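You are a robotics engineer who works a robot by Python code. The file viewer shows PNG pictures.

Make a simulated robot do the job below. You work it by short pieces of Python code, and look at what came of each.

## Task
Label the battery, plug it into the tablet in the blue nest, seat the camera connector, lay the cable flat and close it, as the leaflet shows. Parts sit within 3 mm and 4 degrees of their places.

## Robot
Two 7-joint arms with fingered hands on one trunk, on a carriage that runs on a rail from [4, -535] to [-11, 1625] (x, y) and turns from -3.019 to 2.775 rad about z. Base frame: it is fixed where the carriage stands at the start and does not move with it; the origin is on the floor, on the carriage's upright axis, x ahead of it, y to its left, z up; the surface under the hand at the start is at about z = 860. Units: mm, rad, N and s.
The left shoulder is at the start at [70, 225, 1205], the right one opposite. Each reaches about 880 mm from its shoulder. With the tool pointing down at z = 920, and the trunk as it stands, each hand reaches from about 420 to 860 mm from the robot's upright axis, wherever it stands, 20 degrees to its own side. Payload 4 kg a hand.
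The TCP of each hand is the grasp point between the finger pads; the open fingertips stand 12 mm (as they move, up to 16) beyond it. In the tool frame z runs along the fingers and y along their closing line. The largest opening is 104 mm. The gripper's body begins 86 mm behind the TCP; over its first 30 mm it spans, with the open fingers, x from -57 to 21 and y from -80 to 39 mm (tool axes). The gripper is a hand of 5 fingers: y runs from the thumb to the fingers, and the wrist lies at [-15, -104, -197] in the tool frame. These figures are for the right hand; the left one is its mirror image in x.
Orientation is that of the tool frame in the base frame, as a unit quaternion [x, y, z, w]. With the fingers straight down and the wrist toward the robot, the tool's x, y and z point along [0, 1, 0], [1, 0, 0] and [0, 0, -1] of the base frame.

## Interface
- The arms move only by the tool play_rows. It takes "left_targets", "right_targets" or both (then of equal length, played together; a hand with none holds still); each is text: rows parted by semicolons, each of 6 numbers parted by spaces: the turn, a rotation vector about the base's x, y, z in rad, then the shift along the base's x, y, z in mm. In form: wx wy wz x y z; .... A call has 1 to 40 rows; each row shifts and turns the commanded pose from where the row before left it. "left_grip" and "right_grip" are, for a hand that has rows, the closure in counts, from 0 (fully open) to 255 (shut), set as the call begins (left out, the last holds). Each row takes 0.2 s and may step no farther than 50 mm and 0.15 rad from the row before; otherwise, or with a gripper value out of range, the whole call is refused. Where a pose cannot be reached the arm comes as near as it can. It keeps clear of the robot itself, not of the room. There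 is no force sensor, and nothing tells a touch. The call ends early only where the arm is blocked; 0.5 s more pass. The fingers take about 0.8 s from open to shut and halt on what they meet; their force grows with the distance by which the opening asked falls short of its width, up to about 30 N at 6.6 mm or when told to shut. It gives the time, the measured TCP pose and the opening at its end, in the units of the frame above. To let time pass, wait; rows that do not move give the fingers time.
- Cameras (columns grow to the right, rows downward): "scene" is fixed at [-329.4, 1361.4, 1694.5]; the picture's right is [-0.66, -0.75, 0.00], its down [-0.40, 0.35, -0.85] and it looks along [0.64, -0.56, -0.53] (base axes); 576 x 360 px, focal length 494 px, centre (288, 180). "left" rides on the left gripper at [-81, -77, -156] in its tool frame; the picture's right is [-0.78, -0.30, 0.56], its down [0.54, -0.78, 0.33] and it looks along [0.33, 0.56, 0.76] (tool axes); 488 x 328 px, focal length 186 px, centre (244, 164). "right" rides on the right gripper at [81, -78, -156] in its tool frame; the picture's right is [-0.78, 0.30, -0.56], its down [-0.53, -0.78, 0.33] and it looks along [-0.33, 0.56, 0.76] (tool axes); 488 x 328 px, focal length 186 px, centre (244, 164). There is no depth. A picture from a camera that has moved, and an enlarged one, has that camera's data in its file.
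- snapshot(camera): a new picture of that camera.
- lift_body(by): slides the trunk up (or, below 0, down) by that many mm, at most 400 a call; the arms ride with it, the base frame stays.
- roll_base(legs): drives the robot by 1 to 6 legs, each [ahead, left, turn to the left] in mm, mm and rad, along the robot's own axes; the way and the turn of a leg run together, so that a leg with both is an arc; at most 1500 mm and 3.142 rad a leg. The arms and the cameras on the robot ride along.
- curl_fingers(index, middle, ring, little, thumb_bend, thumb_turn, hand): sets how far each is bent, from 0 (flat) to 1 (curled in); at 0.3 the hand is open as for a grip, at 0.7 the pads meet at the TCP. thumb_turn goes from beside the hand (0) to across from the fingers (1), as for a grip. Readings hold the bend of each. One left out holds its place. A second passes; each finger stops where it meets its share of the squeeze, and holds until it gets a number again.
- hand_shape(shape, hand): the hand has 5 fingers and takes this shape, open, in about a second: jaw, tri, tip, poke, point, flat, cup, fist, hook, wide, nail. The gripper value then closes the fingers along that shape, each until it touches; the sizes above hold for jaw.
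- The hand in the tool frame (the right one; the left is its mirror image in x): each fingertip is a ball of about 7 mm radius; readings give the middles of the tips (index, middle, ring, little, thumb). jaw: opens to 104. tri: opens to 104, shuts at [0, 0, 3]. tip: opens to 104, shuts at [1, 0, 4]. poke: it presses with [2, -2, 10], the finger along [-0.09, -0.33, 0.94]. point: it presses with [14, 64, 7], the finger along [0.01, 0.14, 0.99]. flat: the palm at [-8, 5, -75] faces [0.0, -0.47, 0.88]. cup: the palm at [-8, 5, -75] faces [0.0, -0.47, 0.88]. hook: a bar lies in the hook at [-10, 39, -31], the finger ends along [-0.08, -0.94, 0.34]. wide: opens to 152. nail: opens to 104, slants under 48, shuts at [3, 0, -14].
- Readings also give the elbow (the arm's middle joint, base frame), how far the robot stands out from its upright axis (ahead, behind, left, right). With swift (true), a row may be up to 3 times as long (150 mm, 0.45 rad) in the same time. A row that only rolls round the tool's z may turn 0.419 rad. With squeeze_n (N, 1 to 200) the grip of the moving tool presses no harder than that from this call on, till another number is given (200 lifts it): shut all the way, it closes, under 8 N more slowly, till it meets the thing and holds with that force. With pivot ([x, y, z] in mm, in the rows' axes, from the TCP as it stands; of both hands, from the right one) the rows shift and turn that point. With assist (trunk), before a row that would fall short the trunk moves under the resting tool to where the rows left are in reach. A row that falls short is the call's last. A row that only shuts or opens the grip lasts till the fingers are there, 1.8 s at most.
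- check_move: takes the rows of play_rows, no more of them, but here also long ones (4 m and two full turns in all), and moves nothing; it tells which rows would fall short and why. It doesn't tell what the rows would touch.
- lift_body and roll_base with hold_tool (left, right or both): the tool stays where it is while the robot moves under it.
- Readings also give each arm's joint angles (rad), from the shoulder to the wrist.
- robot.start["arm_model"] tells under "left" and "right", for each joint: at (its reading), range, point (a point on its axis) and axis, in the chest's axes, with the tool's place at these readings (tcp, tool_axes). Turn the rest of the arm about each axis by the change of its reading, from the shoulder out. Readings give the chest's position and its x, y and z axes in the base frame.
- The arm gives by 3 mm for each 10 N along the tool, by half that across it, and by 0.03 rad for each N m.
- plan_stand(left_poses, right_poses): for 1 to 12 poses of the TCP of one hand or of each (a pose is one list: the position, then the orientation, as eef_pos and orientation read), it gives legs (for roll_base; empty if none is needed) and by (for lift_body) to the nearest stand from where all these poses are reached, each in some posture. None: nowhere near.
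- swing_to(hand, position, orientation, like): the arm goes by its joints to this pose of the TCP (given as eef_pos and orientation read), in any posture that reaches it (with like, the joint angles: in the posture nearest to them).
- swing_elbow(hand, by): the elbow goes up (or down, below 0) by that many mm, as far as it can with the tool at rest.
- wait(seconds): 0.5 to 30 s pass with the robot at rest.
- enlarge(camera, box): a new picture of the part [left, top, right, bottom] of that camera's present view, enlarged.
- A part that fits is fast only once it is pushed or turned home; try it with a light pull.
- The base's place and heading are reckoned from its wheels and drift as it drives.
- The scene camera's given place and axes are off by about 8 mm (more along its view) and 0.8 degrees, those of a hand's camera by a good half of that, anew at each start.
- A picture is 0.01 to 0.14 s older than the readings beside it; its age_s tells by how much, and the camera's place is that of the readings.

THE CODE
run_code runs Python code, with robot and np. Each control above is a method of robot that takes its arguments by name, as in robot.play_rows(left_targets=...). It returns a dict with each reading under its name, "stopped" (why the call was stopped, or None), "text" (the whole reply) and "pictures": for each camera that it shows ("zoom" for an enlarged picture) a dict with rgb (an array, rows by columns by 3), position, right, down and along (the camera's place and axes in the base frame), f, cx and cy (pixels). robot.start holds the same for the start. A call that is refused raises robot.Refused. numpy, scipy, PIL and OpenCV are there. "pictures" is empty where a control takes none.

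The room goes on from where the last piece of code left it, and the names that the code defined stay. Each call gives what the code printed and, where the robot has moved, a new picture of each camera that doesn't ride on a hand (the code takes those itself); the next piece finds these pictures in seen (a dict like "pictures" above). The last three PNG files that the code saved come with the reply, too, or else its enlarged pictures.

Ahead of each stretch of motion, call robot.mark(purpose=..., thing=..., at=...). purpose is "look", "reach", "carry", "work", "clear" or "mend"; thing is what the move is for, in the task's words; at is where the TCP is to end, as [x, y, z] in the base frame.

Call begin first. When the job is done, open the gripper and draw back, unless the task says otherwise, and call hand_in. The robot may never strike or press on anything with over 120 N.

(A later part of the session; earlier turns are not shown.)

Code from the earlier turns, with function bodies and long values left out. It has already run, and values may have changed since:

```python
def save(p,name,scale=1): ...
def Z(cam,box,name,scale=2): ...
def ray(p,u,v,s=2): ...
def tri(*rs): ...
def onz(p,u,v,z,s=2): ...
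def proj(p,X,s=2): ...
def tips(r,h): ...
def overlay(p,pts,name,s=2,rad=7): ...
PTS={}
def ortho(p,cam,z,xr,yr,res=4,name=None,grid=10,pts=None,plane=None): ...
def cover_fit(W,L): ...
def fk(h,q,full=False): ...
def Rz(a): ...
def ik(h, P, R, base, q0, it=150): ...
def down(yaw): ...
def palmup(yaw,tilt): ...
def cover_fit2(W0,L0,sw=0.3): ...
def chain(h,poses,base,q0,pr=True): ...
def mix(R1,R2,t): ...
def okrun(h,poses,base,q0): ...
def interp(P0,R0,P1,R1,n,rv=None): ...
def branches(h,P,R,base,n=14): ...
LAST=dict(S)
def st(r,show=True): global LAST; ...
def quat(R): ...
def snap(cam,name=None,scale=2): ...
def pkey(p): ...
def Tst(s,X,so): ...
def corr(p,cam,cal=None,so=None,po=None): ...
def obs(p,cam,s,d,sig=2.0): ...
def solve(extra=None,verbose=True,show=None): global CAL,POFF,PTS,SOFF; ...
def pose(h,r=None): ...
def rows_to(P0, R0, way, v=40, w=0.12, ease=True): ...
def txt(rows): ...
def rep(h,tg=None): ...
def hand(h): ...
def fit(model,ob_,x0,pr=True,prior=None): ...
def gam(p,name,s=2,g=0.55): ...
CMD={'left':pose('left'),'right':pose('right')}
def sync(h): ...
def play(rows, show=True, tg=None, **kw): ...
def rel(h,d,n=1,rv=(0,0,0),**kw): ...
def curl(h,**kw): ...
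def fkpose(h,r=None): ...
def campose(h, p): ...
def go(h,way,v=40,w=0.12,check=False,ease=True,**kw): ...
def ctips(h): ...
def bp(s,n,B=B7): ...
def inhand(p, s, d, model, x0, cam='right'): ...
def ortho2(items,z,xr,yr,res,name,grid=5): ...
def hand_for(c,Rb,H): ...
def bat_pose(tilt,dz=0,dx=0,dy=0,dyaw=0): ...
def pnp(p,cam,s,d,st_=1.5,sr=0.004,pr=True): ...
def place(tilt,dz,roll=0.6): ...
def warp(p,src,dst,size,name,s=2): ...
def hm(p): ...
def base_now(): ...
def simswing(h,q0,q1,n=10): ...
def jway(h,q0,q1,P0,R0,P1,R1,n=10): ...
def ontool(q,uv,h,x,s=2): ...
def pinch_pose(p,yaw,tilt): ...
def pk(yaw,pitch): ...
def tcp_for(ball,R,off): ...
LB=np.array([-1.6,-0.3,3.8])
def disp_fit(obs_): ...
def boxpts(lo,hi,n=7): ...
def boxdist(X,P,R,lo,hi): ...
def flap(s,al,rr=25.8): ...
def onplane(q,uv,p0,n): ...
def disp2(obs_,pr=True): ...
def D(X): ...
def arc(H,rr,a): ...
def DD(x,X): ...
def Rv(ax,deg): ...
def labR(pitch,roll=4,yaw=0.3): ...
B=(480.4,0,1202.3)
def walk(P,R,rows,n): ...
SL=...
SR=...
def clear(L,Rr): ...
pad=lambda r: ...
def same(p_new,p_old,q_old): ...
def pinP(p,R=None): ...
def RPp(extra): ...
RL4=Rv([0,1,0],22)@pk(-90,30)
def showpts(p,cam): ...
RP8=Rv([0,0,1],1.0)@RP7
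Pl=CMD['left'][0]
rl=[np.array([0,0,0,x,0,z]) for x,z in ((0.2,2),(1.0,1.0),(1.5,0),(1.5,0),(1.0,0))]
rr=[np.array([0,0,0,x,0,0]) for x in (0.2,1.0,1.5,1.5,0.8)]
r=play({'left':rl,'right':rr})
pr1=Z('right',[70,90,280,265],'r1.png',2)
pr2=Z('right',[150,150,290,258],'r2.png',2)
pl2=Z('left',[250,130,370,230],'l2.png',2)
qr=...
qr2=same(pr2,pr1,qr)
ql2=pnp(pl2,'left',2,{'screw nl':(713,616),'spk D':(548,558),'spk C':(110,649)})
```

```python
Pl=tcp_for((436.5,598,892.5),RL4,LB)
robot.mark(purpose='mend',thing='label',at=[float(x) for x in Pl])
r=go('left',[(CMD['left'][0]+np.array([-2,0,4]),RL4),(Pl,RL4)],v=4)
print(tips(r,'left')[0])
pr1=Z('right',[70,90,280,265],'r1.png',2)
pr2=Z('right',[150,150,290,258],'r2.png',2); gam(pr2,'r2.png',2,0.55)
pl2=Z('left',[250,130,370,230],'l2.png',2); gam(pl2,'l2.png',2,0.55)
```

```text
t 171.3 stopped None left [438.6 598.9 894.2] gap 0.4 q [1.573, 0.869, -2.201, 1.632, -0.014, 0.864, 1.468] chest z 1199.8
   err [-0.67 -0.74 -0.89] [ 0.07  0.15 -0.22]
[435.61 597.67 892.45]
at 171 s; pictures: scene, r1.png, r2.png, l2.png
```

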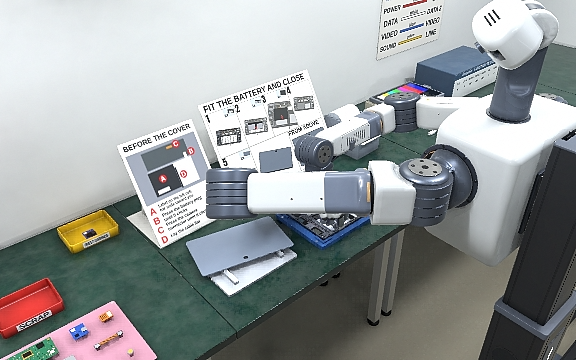

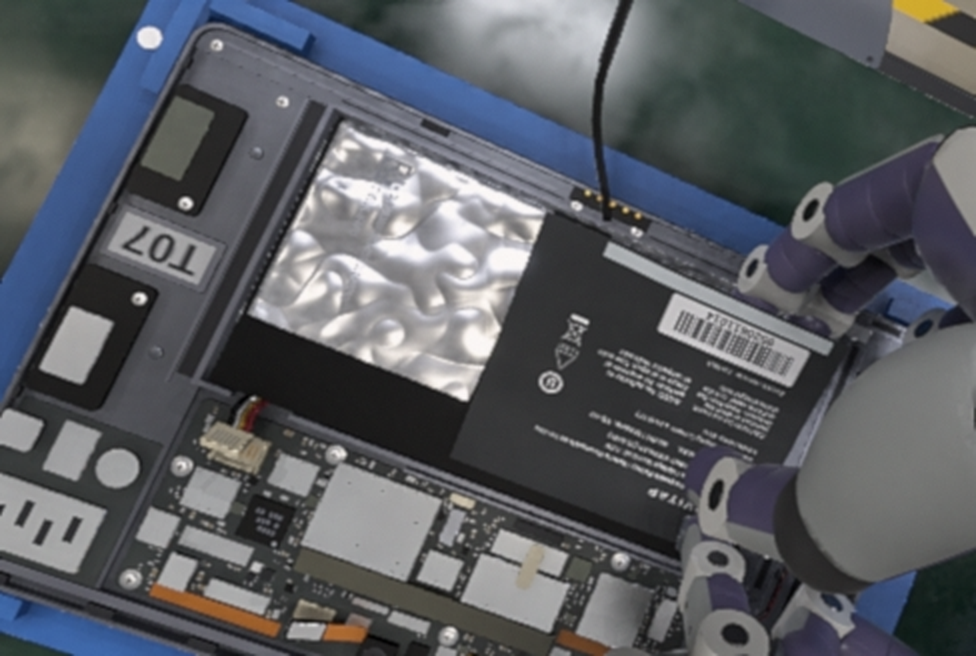

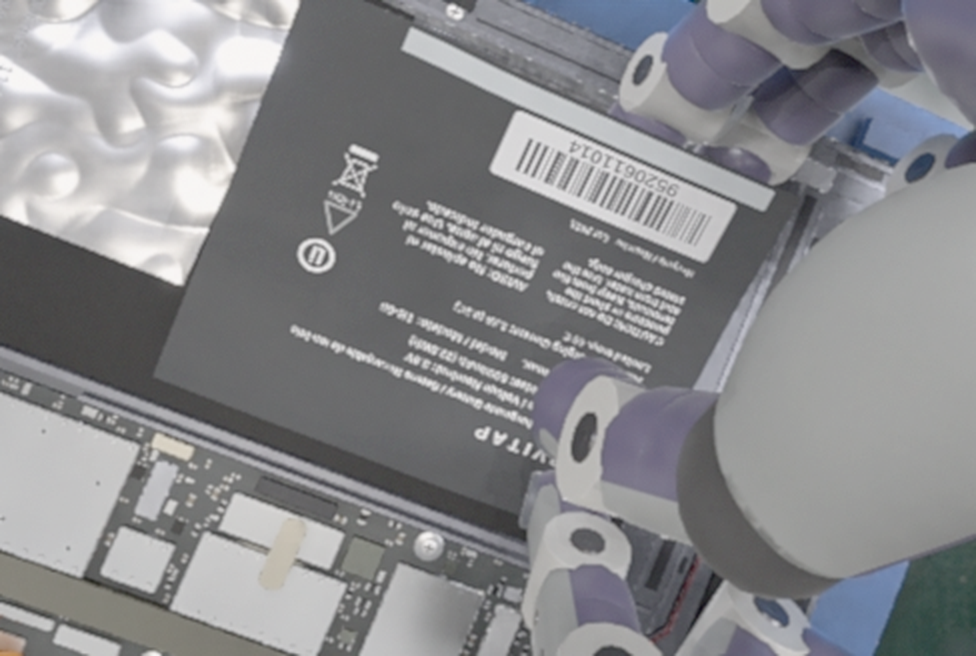

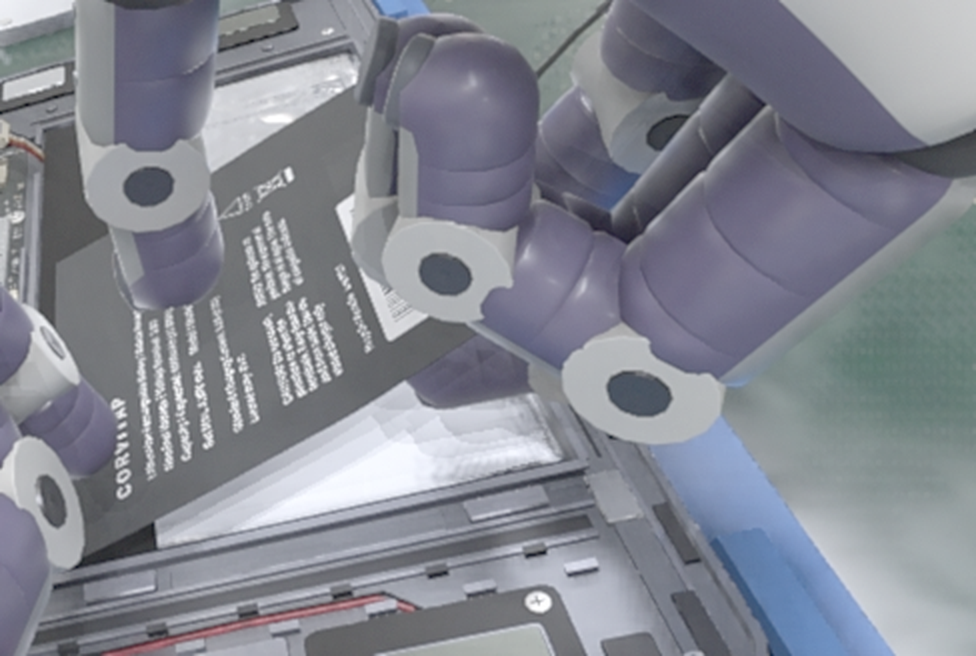

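```python
Pr=CMD['right'][0]+np.array([4.0,-0.4,-0.8])
robot.mark(purpose='mend',thing='label',at=[float(x) for x in Pr])
r=go('right',[(Pr,RP8)],v=1.5)
print(tips(r,'right'))
pr1=Z('right',[70,90,280,265],'r1.png',2)
pr2=Z('right',[150,150,290,258],'r2.png',2); gam(pr2,'r2.png',2,0.55)
pl2=Z('left',[250,140,370,240],'l2.png',2); gam(pl2,'l2.png',2,0.55)
```

```text
t 172.9 stopped None right [397.4 589.7 907.2] gap 27.8 q [1.353, -0.171, -1.583, 1.422, 1.531, -1.752, -1.356] chest z 1199.9
   err [-0.42 -0.46  2.35] [-0.07  0.05 -0.28]
[[379.59 580.66 895.55]
 [381.92 597.71 891.8 ]
 [382.04 629.   952.15]
 [381.66 640.74 955.55]
 [416.78 587.69 914.34]]
at 173 s; pictures: scene, r1.png, r2.png, l2.png
```

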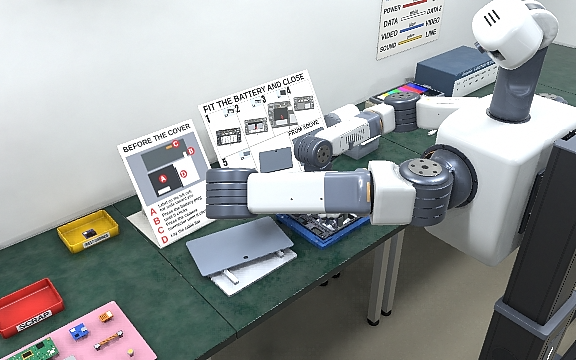

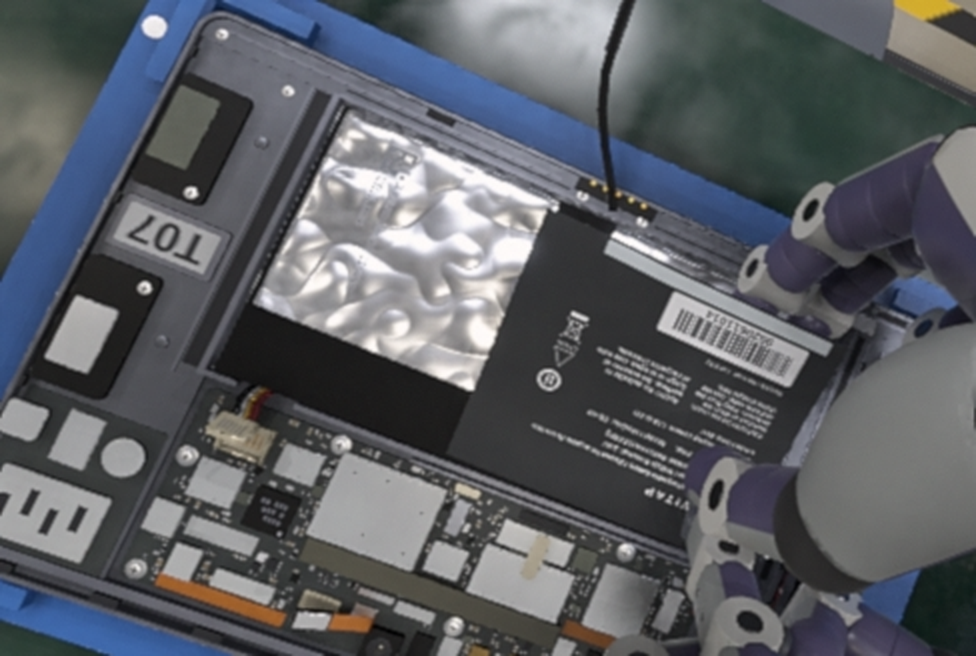

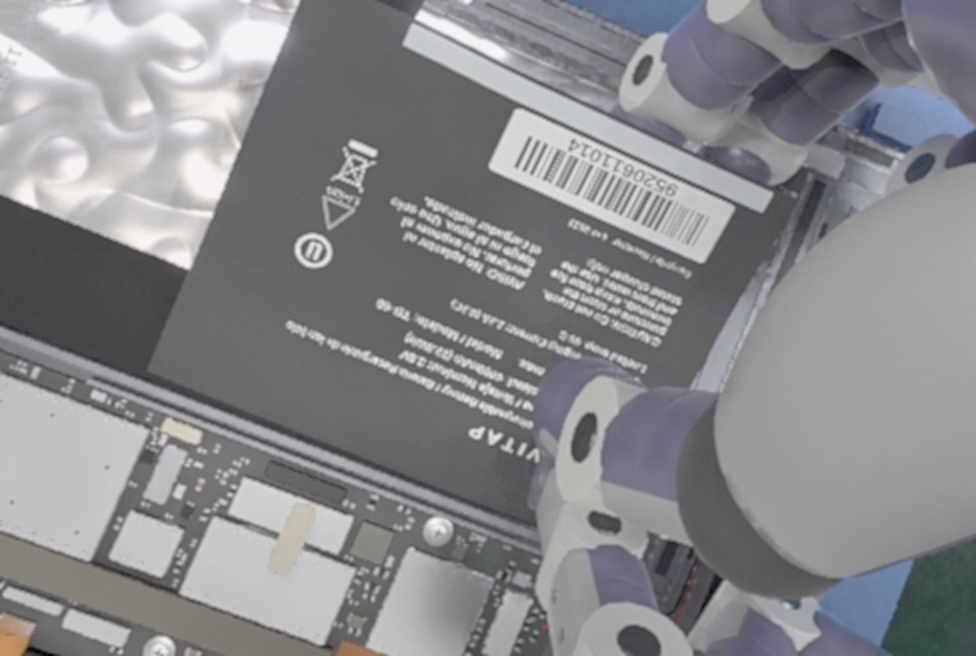

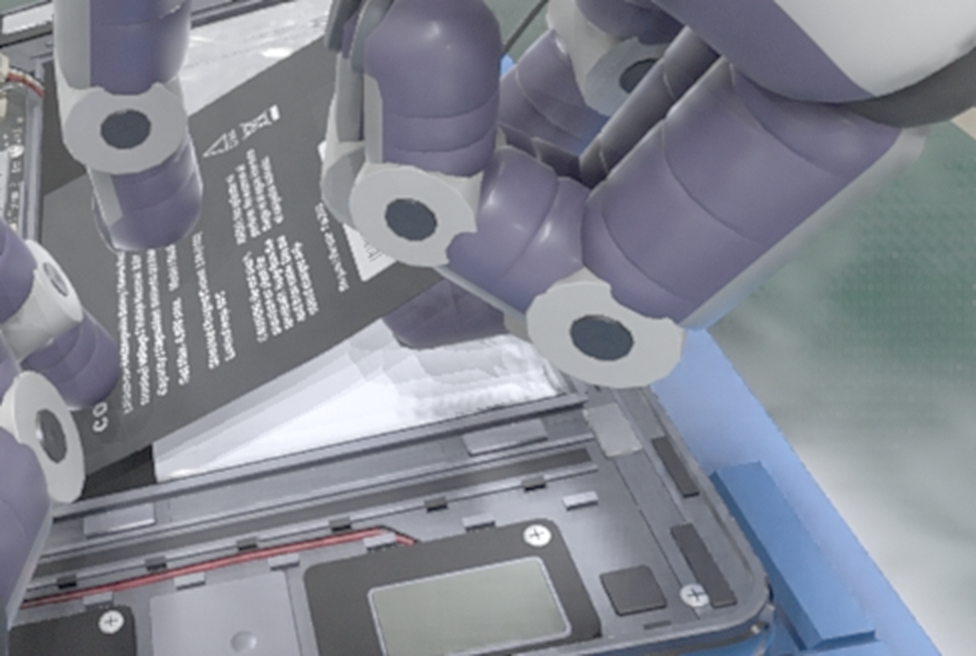

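```python
qr=pnp(pr1,'right',2,{'screw nr':(221,34),'screw nr2':(288,91),'spk B':(144,288),'spk A':(191,192),'bs nr':(341,445),'bs nl':(626,551),'nscrew nr':(154,27),'bs fr':(136,568),'bs m':(454,626)})
qr2=same(pr2,pr1,qr)
ql2=pnp(pl2,'left',2,{'screw nl':(694,595),'spk D':(537,535),'spk C':(112,622)})
print('check', proj(qr2,PTS['bs nl'],2))
print('fr',tri(ray(qr2,148,371),ray(ql2,44,197)), onz(qr2,148,371,878.0), onz(ql2,44,197,878.0))
print('far edge',onz(qr2,530,519,878),onz(qr2,300,430,878))
print('barcode fl',tri(ray(qr2,704,264),ray(ql2,363,281)),'barcode fr',tri(ray(qr2,488,168),ray(ql2,318,148)))
print('bat right cell corner',onz(qr2,189,269,877.7),onz(qr2,0,197,877.7))
print('left cell far-left',onz(ql2,153,447,877.7),onz(ql2,157,483,877.7))
# left edge of label from left camera intersected with label plane
fr_=onz(qr2,148,371,878.0); fe=onz(qr2,530,519,878); bc=tri(ray(qr2,704,264),ray(ql2,363,281))[0]
n=np.cross(fe-fr_,bc-fr_); n/=np.linalg.norm(n); print(n)
def onpl(q,u,v,p0,n):
    o,d=ray(q,u,v); return o+d*((p0-o)@n)/(d@n)
print('left edge',onpl(ql2,86,478,fr_,n),onpl(ql2,250,390,fr_,n),onpl(ql2,440,280,fr_,n),onpl(qr2,690,385,fr_,n),onpl(qr2,775,250,fr_,n))
print('right edge',onpl(qr2,189,269,fr_,n),onpl(qr2,296,5,fr_,n),onpl(ql2,320,40,fr_,n))
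```

```text
pnp [ 0.68 -0.25 -0.99] [ 0.04  0.   -0.15] [ 3.  1. -2. -0.  1. -0. -0.  1.  1. -1. -1.  1. -0. -1.  0. -0. -0.  0.]
pnp [ 2.4   0.33 -2.64] [ 0.07 -0.1   0.02] [-2.  0.  3. -0. -0.  0.]
check [437.   530.15]
fr (array([447.78, 521.51, 877.29]), [0.0, 0.0]) [447.61 521.61 878.  ] [447.48 522.72 878.  ]
far edge [447.33 595.03 878.  ] [447.52 550.03 878.  ]
barcode fl (array([391.16, 601.28, 898.18]), [0.2, 0.2]) barcode fr (array([390.93, 560.83, 896.57]), [0.2, 0.2])
bat right cell corner [428.7  520.53 877.7 ] [429.44 486.42 877.7 ]
left cell far-left [427.98 603.23 877.7 ] [427.78 610.82 877.7 ]
[0.34 0.   0.94]
left edge [437.71 610.55 881.44] [410.53 610.55 891.21] [381.88 609.09 901.51] [411.88 609.47 890.73] [383.93 611.13 900.77]
right edge [427.08 521.71 885.38] [378.83 522.05 902.72] [384.61 529.6  900.64]
at 173 s; pictures: none, as the robot has not moved
```

```python
Pb=tcp_for((436.3,598,878.5),RL4,LB)
robot.mark(purpose='work',thing='label',at=[float(x) for x in Pb])
r=go('left',[(Pb,RL4)],v=3.5)
print(tips(r,'left')[0])
pr1=Z('right',[70,90,280,265],'r1.png',2)
pr2=Z('right',[150,150,290,258],'r2.png',2); gam(pr2,'r2.png',2,0.55)
pl2=Z('left',[250,130,370,230],'l2.png',2); gam(pl2,'l2.png',2,0.55)
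```

```text
t 174.4 stopped None left [438.7 600.  887.1] gap 0.4 q [1.541, 0.859, -2.19, 1.606, -0.009, 0.874, 1.447] chest z 1200.1
   err [-0.37  0.36  6.01] [-0.3   0.13 -0.26]
[436.39 597.96 885.96]
at 174 s; pictures: scene, r1.png, r2.png, l2.png
```

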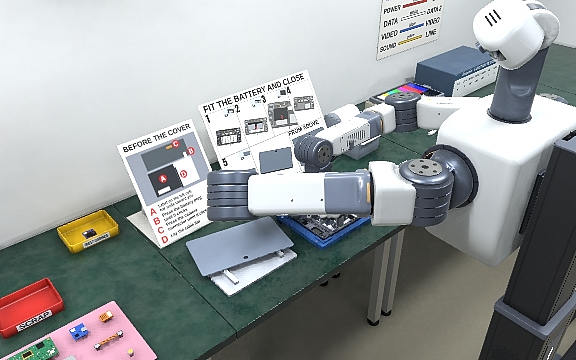

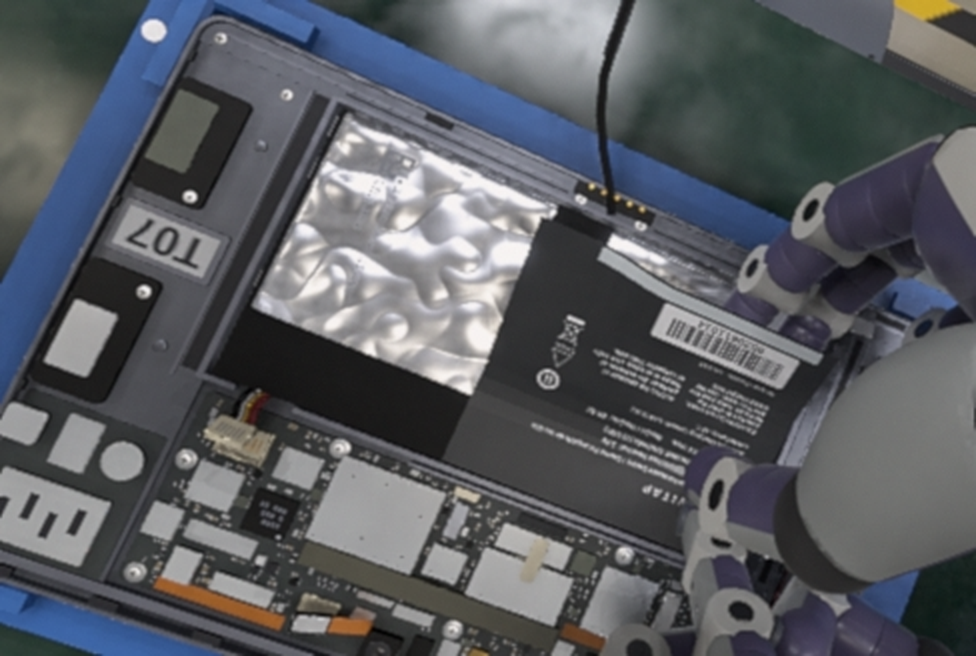

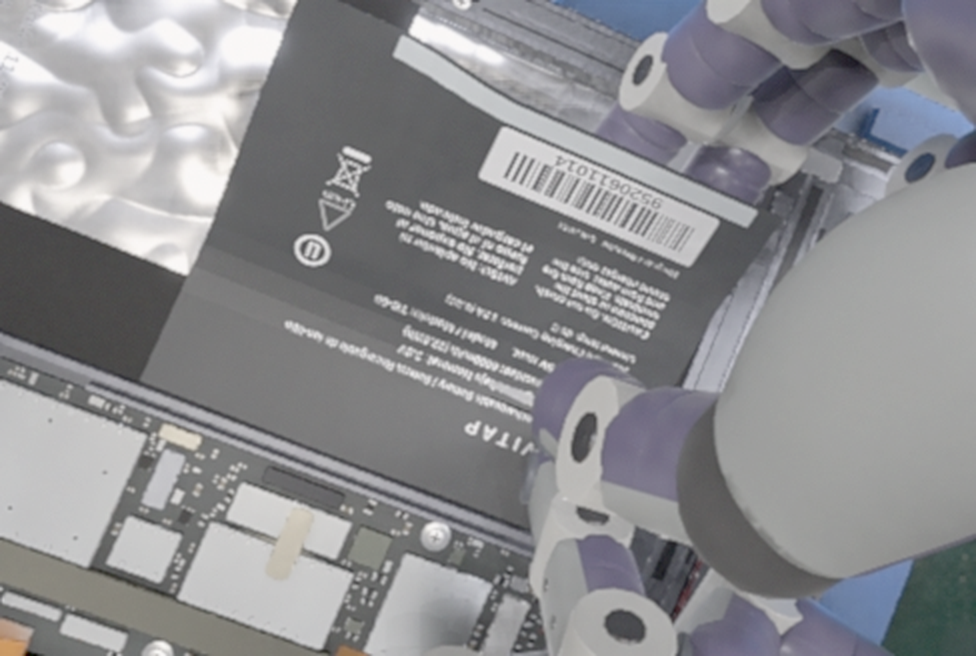

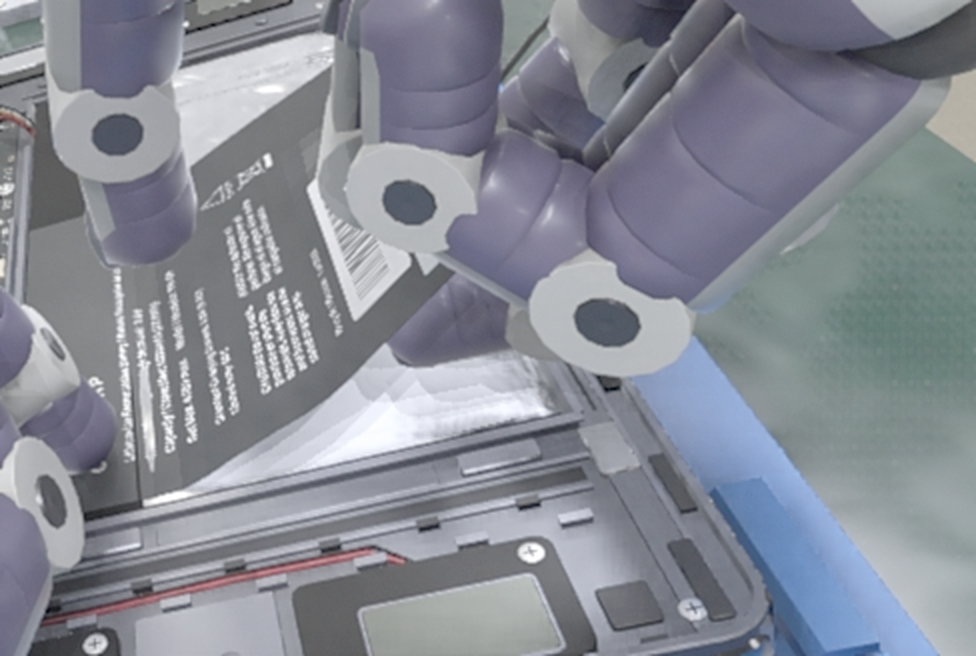

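```python
qr=pnp(pr1,'right',2,{'screw nr':(220,38),'screw nr2':(287,95),'spk B':(143,292),'spk A':(190,196),'bs nr':(340,448),'bs nl':(625,554),'nscrew nr':(153,31),'bs fr':(135,572),'bs m':(453,629)})
qr2=same(pr2,pr1,qr)
ql2=pnp(pl2,'left',2,{'screw nl':(692,609),'spk D':(531,552),'spk C':(96,643)})
print('check', proj(qr2,PTS['bs nl'],2))
print('fr',tri(ray(qr2,139,379),ray(ql2,30,231)), onz(qr2,139,379,878.0), onz(ql2,30,231,878.0))
print('far edge',onz(qr2,520,524,878),onz(qr2,300,438,878))
print('right edge',onz(qr2,186,280,878))
print('left edge',onz(ql2,86,513,878),onz(ql2,142,500,878),onz(ql2,183,487,878))
print('barcode fl',tri(ray(qr2,690,269),ray(ql2,356,320)),'barcode fr',tri(ray(qr2,478,176),ray(ql2,307,184)))
print('bat right cell corner',onz(qr2,187,275,877.7),onz(qr2,0,203,877.7))
```

```text
pnp [ 0.15 -0.21 -0.47] [ 0.03  0.08 -0.18] [ 3.  1. -2. -0.  1. -0. -0.  1.  1. -0. -1.  1. -1. -1.  0. -0. -0.  0.]
pnp [ 2.47  0.04 -1.98] [ 0.05 -0.05  0.08] [-2.  0.  3. -0. -0.  0.]
check [435.32 535.23]
fr (array([448.8 , 520.53, 877.27]), [0.1, 0.1]) [448.46 520.64 878.  ] [448.63 521.81 878.  ]
far edge [447.87 593.67 878.  ] [447.85 550.51 878.  ]
right edge [429.59 520.76 878.  ]
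left edge [436.58 609.69 878.  ] [428.   609.56 878.  ] [421.74 608.75 878.  ]
barcode fl (array([391.77, 600.41, 893.91]), [0.1, 0.1]) barcode fr (array([391.87, 559.84, 894.06]), [0.3, 0.3])
bat right cell corner [428.78 520.51 877.7 ] [429.35 486.65 877.7 ]
at 174 s; pictures: none, as the robot has not moved
```

```python
P0=CMD['right'][0]
way=[(P0+np.array([-12,0.8,1.0]),RP8),(P0+np.array([-30,2,3.0]),RP8),(P0+np.array([-40,2,14.0]),RP8)]
go('right',way,v=6,check=True)
robot.mark(purpose='clear',thing='label',at=[float(x) for x in way[-1][0]])
r=go('right',way,v=[4,5,10])
print(tips(r,'right'))
pr1=Z('right',[70,110,280,290],'r1.png',2)
pr2=Z('right',[140,180,280,288],'r2.png',2); gam(pr2,'r2.png',2,0.55)
pl2=Z('left',[250,130,370,230],'l2.png',2); gam(pl2,'l2.png',2,0.55)
```

```text
9 every row is in reach
right fingertips at the last pose, as now bent (base frame): [[339.0, 583.0, 909.0], [342.0, 601.0, 905.0], [342.0, 631.0, 965.0], [342.0, 643.0, 969.0], [377.0, 591.0, 928.0]]
t 177.4 stopped None right [356.5 592.1 919.2] gap 27.8 q [1.36, -0.182, -1.58, 1.538, 1.562, -1.759, -1.23] chest z 1202.0
   err [-1.32 -0.06  0.35] [-0.07 -0.14 -0.34]
[[338.72 583.08 907.49]
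 [341.08 600.12 903.75]
 [341.04 631.42 964.1 ]
 [340.66 643.16 967.5 ]
 [375.86 590.07 926.4 ]]
at 177 s; pictures: scene, r1.png, r2.png, l2.png
```

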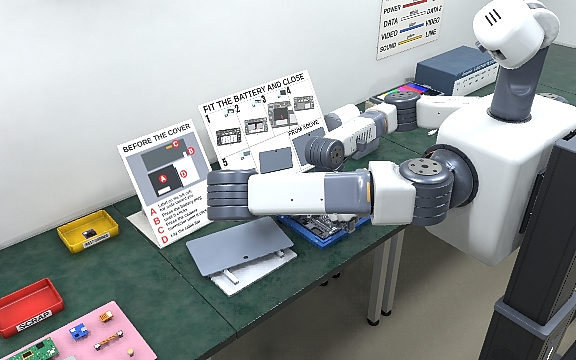

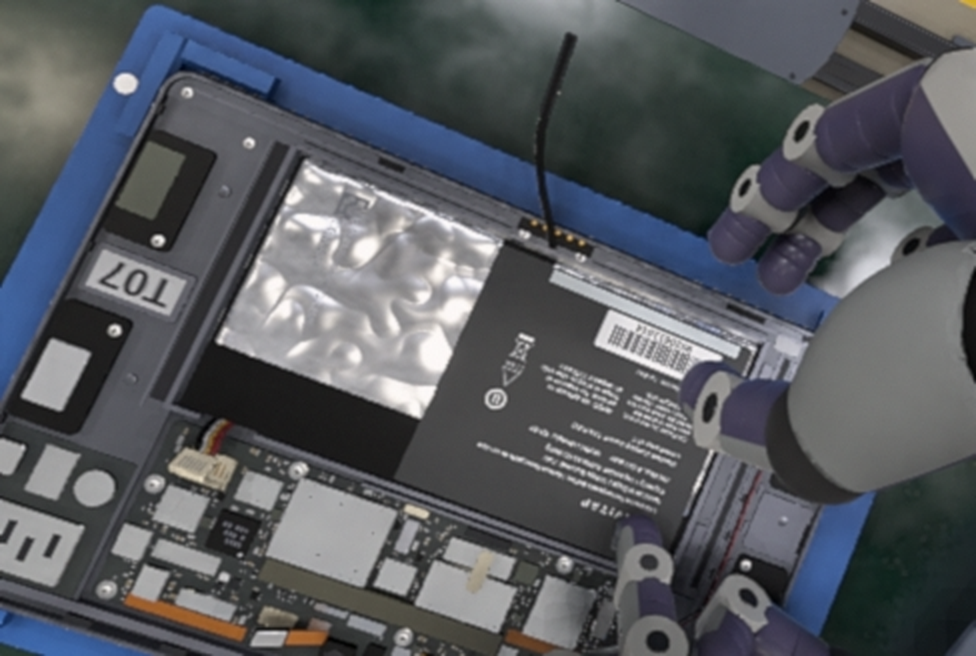

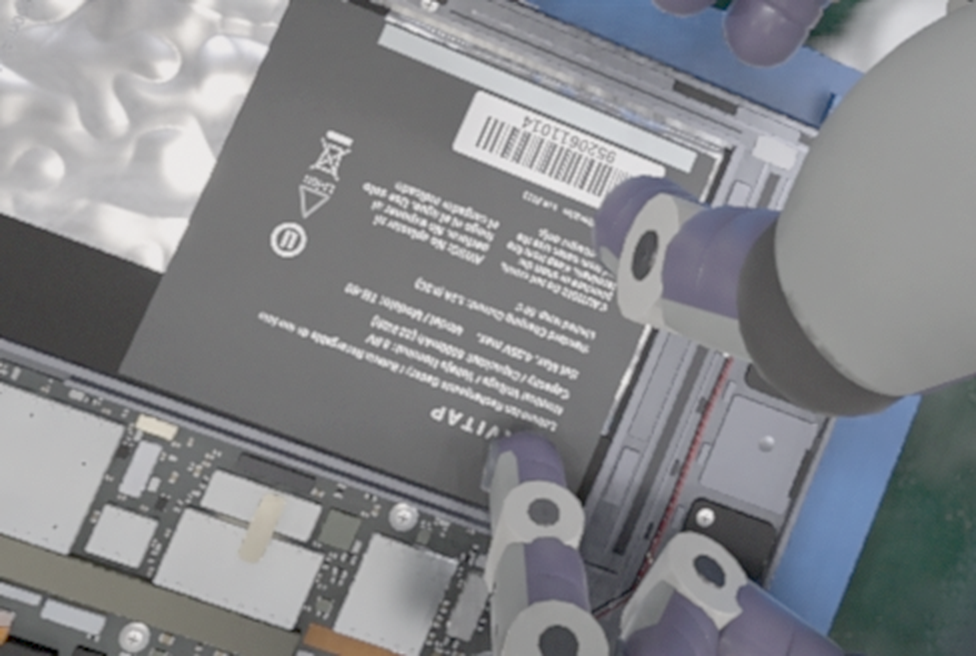

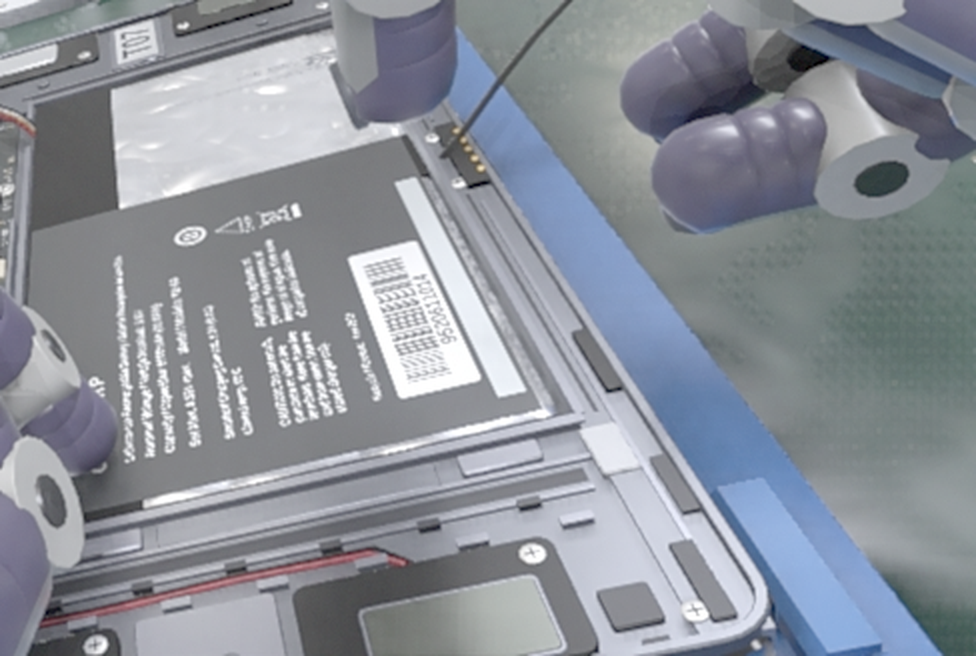

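```python
qr=pnp(pr1,'right',2,{'screw nr':(187,92),'screw nr2':(248,143),'spk B':(114,330),'spk A':(158,241),'bs nr':(299,470),'bs nl':(564,564),'nscrew nr':(125,83),'bs fr':(105,589),'bs m':(403,637),'spk C':(745,565)})
qr2=same(pr2,pr1,qr)
ql2=pnp(pl2,'left',2,{'screw nl':(694,610),'spk D':(533,553),'spk C':(97,644),'screw nr2':(323,6),'spk B':(83,55)})
pr3=Z('right',[225,185,265,215],'r3.png',2); gam(pr3,'r3.png',2,0.6)
pl3=Z('left',[295,140,335,200],'l3.png',2); gam(pl3,'l3.png',2,0.7)
print('fr',onz(qr2,118,372,878),'far',onz(qr2,480,506,878))
print('nl',onz(qr2,722,155,878),onz(ql2,538,409,878),'nr',onz(ql2,402,137,878))
print('left edge',onz(ql2,143,500,878),onz(ql2,400,437,878))
print('bat near-left',onz(ql2,556,410,877.7), 'bat near edge',onz(ql2,429,176,877.7))
```

```text
pnp [ 0.58  1.08 -0.62] [0.16 0.06 0.07] [ 2.  1. -1.  0.  0.  0. -1. -0. -0. -0.  0.  1. -1. -0.  1. -0. -0. -0.  0.  0.]
pnp [ 3.34  1.08 -2.34] [-0.33  0.09 -0.19] [-3. -0.  1. -0.  0.  1. -0. -2.  2. -0.]
fr [448.1  520.81 878.  ] far [448.3  593.08 878.  ]
nl [368.61 609.63 878.  ] [370.54 608.36 878.  ] nr [369.56 521.25 878.  ]
left edge [427.91 608.98 878.  ] [389.76 607.8  878.  ]
bat near-left [368.32 609.02 877.7 ] bat near edge [368.42 538.36 877.7 ]
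at 177 s; pictures: r3.png, l3.png
```

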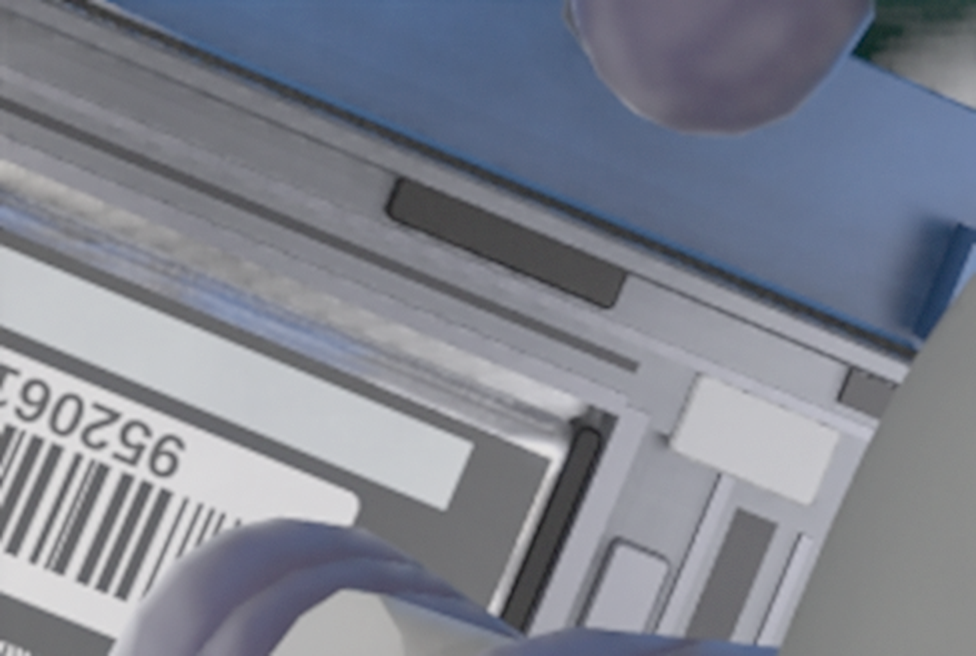

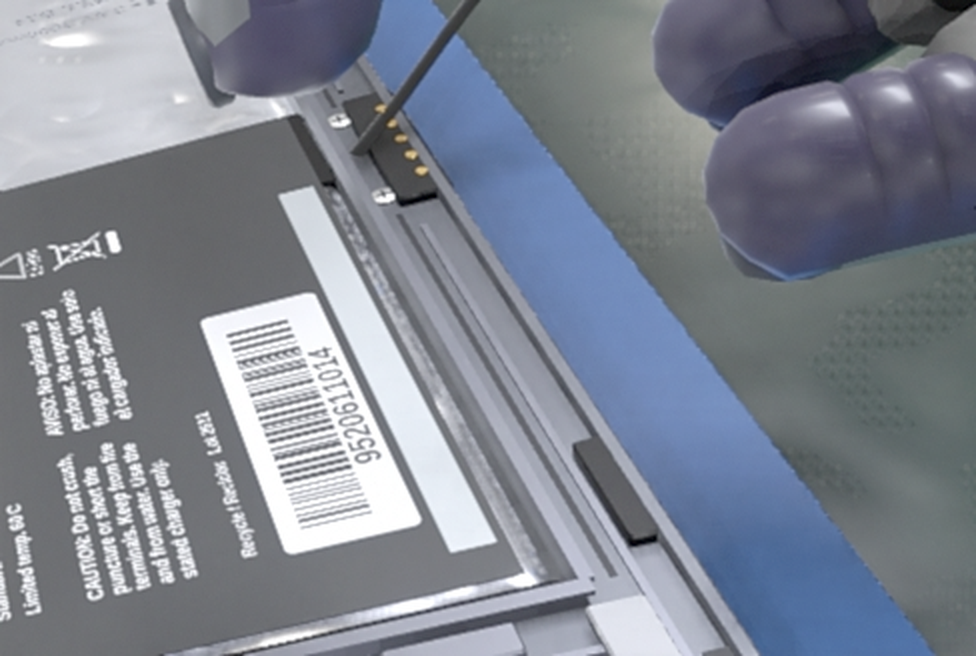

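```python
print(SL); print(SR); print(B)
print(LAST['left_elbow'] if 'left_elbow' in LAST else [k for k in LAST.keys()])
for P in [(290,560,1080),(280,540,1060),(300,520,1080),(270,560,1040)]:
    rows=rows_to(*CMD['right'],[(np.array([345,590,965.]),RP8),(np.array(P,float),RP8)],40)
    print(P,robot.check_move(right_targets=txt(rows))['text'][:200])
    for b in [(382,537,885),(382,596,885),(464,470,890),(325,525,915),(363,535,930)]:
        print('   ',b,clear((tcp_for(b,RL4,LB),RL4),(np.array(P,float),RP8)))
```

```text
[([0, 0, 3], 9), ([-4, 17, -42], 10), ([12, 33, -35], 10), ([45, 25, -50], 12), ([-6, -2, -41], 10), ([-10, -45, -70], 17), ([15, 0, -90], 35), ([15, -50, -140], 42), ([15, -104, -197], 45), ([-81, -77, -156], 25)]
[([5.3, 9.1, 2.9], 7.5), ([-10.6, 11.3, 0.9], 7.5), ([7, 26, -7], 8.5), ([-11, 29, -8], 8.5), ([8, 42, -34], 9.5), ([-11, 46, -35], 9.5), ([-30, 32, -47], 9.5), ([-48, 25, -57], 9), ([-11, 22, -85], 12), ([-2, 1.4, 0], 7.5), ([-15, -104, -197], 45), ([-20, -10, -100], 40), ([-15, -55, -145], 42), ([81, -78, -156], 25), ([5, -45, -65], 17), (array([-35.52,   2.7 ,  57.2 ]), 5), (array([48.09, -8.06, 79.33]), 5), (array([-11.08,  15.11, -15.08]), 5), (array([70.1 , -1.35,  5.75]), 5)]
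(480.4, 0, 1202.3)
[300.1, 955.0, 1179.9]
(290, 560, 1080) every row is in reach
right fingertips at the last pose, as now bent (base frame): [[272.0, 551.0, 1070.0], [274.0, 568.0, 1066.0], [275.0, 599.0, 1126.0], [274.0, 611.0, 1130.0], [309.0, 559.0, 1089.
    (382, 537, 885) (79, 9, 15)
    (382, 596, 885) (103, 6, 15)
    (464, 470, 890) (86, 9, 15)
    (325, 525, 915) (25, 6, 15)
    (363, 535, 930) (53, 6, 15)
(280, 540, 1060) every row is in reach
right fingertips at the last pose, as now bent (base frame): [[261.0, 531.0, 1050.0], [264.0, 548.0, 1046.0], [264.0, 579.0, 1106.0], [264.0, 591.0, 1110.0], [299.0, 539.0, 1069.
    (382, 537, 885) (91, 6, 15)
    (382, 596, 885) (108, 1, 15)
    (464, 470, 890) (102, 9, 15)
    (325, 525, 915) (26, 6, 15)
    (363, 535, 930) (58, 4, 15)
(300, 520, 1080) every row is in reach
right fingertips at the last pose, as now bent (base frame): [[282.0, 511.0, 1070.0], [284.0, 528.0, 1066.0], [285.0, 559.0, 1126.0], [284.0, 571.0, 1130.0], [319.0, 519.0, 1089.
    (382, 537, 885) (88, 6, 15)
    (382, 596, 885) (117, 1, 15)
    (464, 470, 890) (96, 9, 15)
    (325, 525, 915) (25, 6, 15)
    (363, 535, 930) (53, 1, 15)
(270, 560, 1040) every row is in reach
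right fingertips at the last pose, as now bent (base frame): [[251.0, 551.0, 1030.0], [254.0, 568.0, 1026.0], [254.0, 598.0, 1086.0], [254.0, 611.0, 1090.0], [289.0, 559.0, 1049.
    (382, 537, 885) (87, 9, 15)
    (382, 596, 885) (99, 1, 15)
    (464, 470, 890) (108, 9, 15)
    (325, 525, 915) (26, 5, 15)
    (363, 535, 930) (57, 5, 15)
at 177 s; pictures: scene
```

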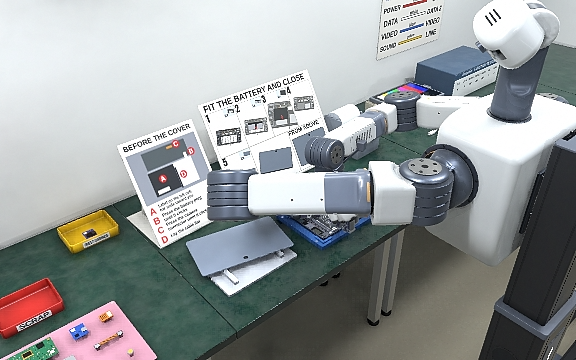

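```python
SR=SR[:15]
def camfor(P,R,h='right'):
    if h=='right': pos,rt,dn,al=[81,-78,-156],[-0.78,0.30,-0.56],[-0.53,-0.78,0.33],[-0.33,0.56,0.76]
    else: pos,rt,dn,al=[-81,-77,-156],[-0.78,-0.30,0.56],[0.54,-0.78,0.33],[0.33,0.56,0.76]
    return dict(position=np.array(P)+R@np.array(pos,float),right=R@np.array(rt),down=R@np.array(dn),along=R@np.array(al),f=186,cx=244,cy=164)
for P in [(300,570,1060),(310,590,1060),(320,600,1080),(300,600,1050)]:
    q=camfor(P,RP8)
    print(P,{n:proj(q,X,1).round(0).tolist() for n,X in dict(fl=(448,610,878),nl=(369,610,878),plug=(464,470,880),cc=(497,508,880),tip=(306,519,914),root=(363,535,881)).items()})
    print('   ',[clear((tcp_for(b,RL4,LB),RL4),(np.array(P,float),RP8)) for b in [(382,537,885),(382,596,900),(464,470,900),(320,525,915),(363,535,935)]])
```

```text
(300, 570, 1060) {'fl': [216.0, 262.0], 'nl': [233.0, 223.0], 'plug': [141.0, 246.0], 'cc': [153.0, 270.0], 'tip': [202.0, 177.0], 'root': [198.0, 207.0]}
    [(92, 9, 1), (120, 9, 7), (108, 9, 9), (33, 9, 7), (54, 9, 7)]
(310, 590, 1060) {'fl': [209.0, 254.0], 'nl': [226.0, 215.0], 'plug': [133.0, 237.0], 'cc': [145.0, 261.0], 'tip': [194.0, 167.0], 'root': [191.0, 198.0]}
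    [(71, 9, 1), (100, 9, 7), (94, 9, 9), (20, 9, 7), (37, 9, 7)]
(320, 600, 1080) {'fl': [207.0, 243.0], 'nl': [223.0, 206.0], 'plug': [134.0, 226.0], 'cc': [146.0, 249.0], 'tip': [192.0, 160.0], 'root': [189.0, 190.0]}
    [(70, 9, 1), (100, 9, 7), (91, 9, 9), (33, 9, 6), (37, 9, 7)]
(300, 600, 1050) {'fl': [201.0, 259.0], 'nl': [219.0, 219.0], 'plug': [122.0, 242.0], 'cc': [135.0, 268.0], 'tip': [185.0, 170.0], 'root': [182.0, 202.0]}
    [(64, 9, 1), (96, 9, 7), (100, 9, 9), (13, 9, 7), (39, 9, 7)]
at 177 s; pictures: none, as the robot has not moved
```

```python
PR_park=np.array([300,575,1070.])
robot.mark(purpose='clear',thing='label',at=[float(x) for x in PR_park])
r=go('right',[(np.array([340,588,975.]),RP8),(PR_park,RP8)],v=40)
def taps(P0,pts,zp=879.5,zu=889.5,R=RL4):
    rows=[]; P=np.array(P0,float)
    for (x,y) in pts:
        T=tcp_for((x,y,zp),R,LB); up=zu-zp
        seq=[np.r_[P[:2],T[2]+up], np.r_[(P[:2]+T[:2])/2,T[2]+up+3], np.r_[T[:2],T[2]+up], T+[0,0,3.5], T, T]
        for s in seq: rows.append(np.r_[0,0,0,s-P]); P=s
    return rows,P
rows,P=taps(CMD['left'][0],[(435,566),(409,566)])
robot.mark(purpose='work',thing='label',at=[float(x) for x in P])
r=play({'left':rows})
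print(tips(r,'left')[0])
pr1=Z('right',[110,150,260,290],'r1.png',2)
pl2=Z('left',[235,130,370,240],'l2.png',2); gam(pl2,'l2.png',2,0.6)
```

```text
t 179.0 stopped None right [ 297.9  573.9 1071.4] gap 27.8 q [1.871, -0.155, -1.538, 1.731, 2.084, -1.642, -1.084] chest z 1202.0
   err [-2.1 -1.1  1.4] [-0.01 -0.19 -0.23]
t 181.6 stopped None left [412.5 568.8 886.1] gap 0.4 q [1.529, 0.859, -2.18, 1.728, -0.016, 0.744, 1.452] chest z 1201.1
   err [0.73 1.16 4.01] [-0.37  0.07  0.01]
[408.92 567.1  885.26]
at 182 s; pictures: scene, r1.png, l2.png
```

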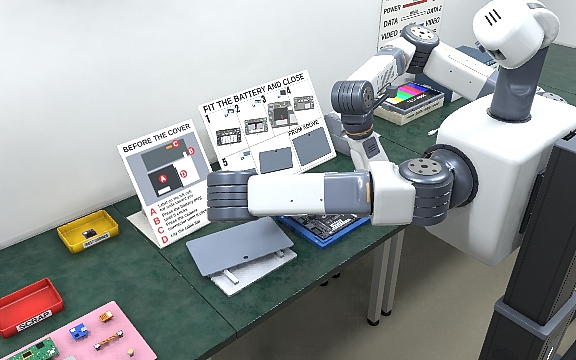

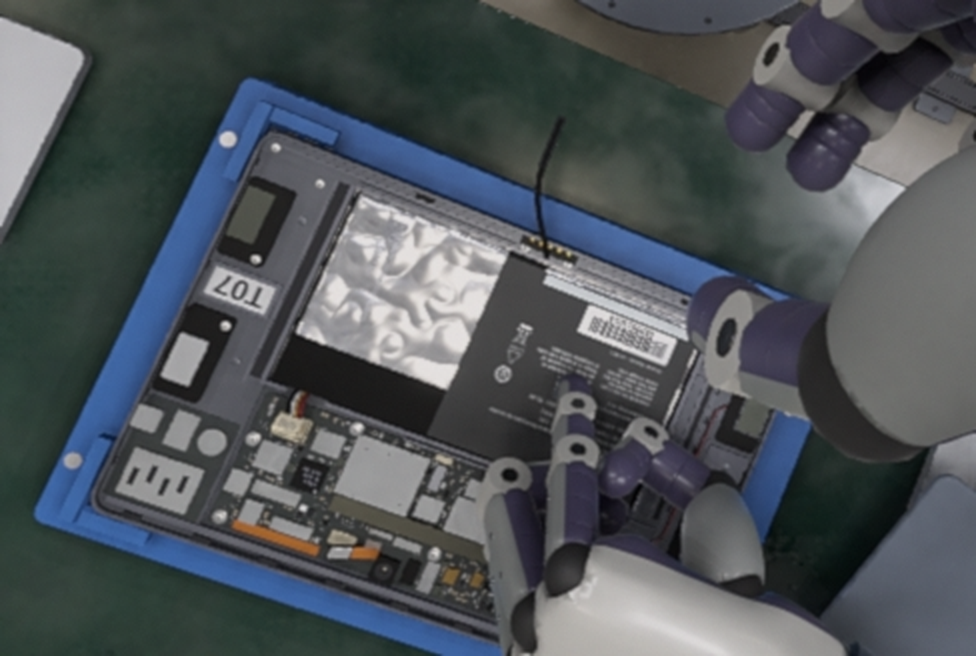

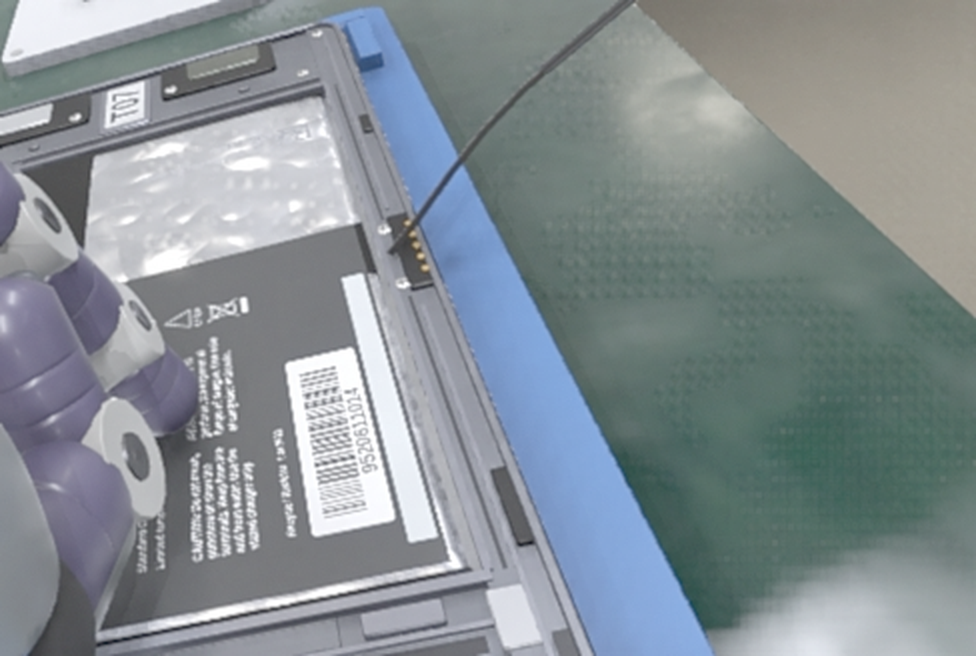

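```python
rows,P=taps(CMD['left'][0],[(409,595),(383,595),(383,566),(383,537),(409,536),(435,536)])
robot.mark(purpose='work',thing='label',at=[float(x) for x in P])
r=play({'left':rows})
print(tips(r,'left')[0])
pr1=Z('right',[110,150,260,290],'r1.png',2)
pr2=Z('right',[130,225,190,280],'r2.png',2); gam(pr2,'r2.png',2,0.7)
pl2=Z('left',[200,140,370,260],'l2.png',2); gam(pl2,'l2.png',2,0.7)
```

```text
t 189.1 stopped None left [437.9 537.2 885.7] gap 0.4 q [1.494, 0.763, -2.112, 1.641, -0.023, 0.738, 1.508] chest z 1199.3
   err [ 0.13 -0.44  3.61] [-0.39  0.04 -0.1 ]
[435.4  534.04 884.08]
at 189 s; pictures: scene, r1.png, r2.png, l2.png
```

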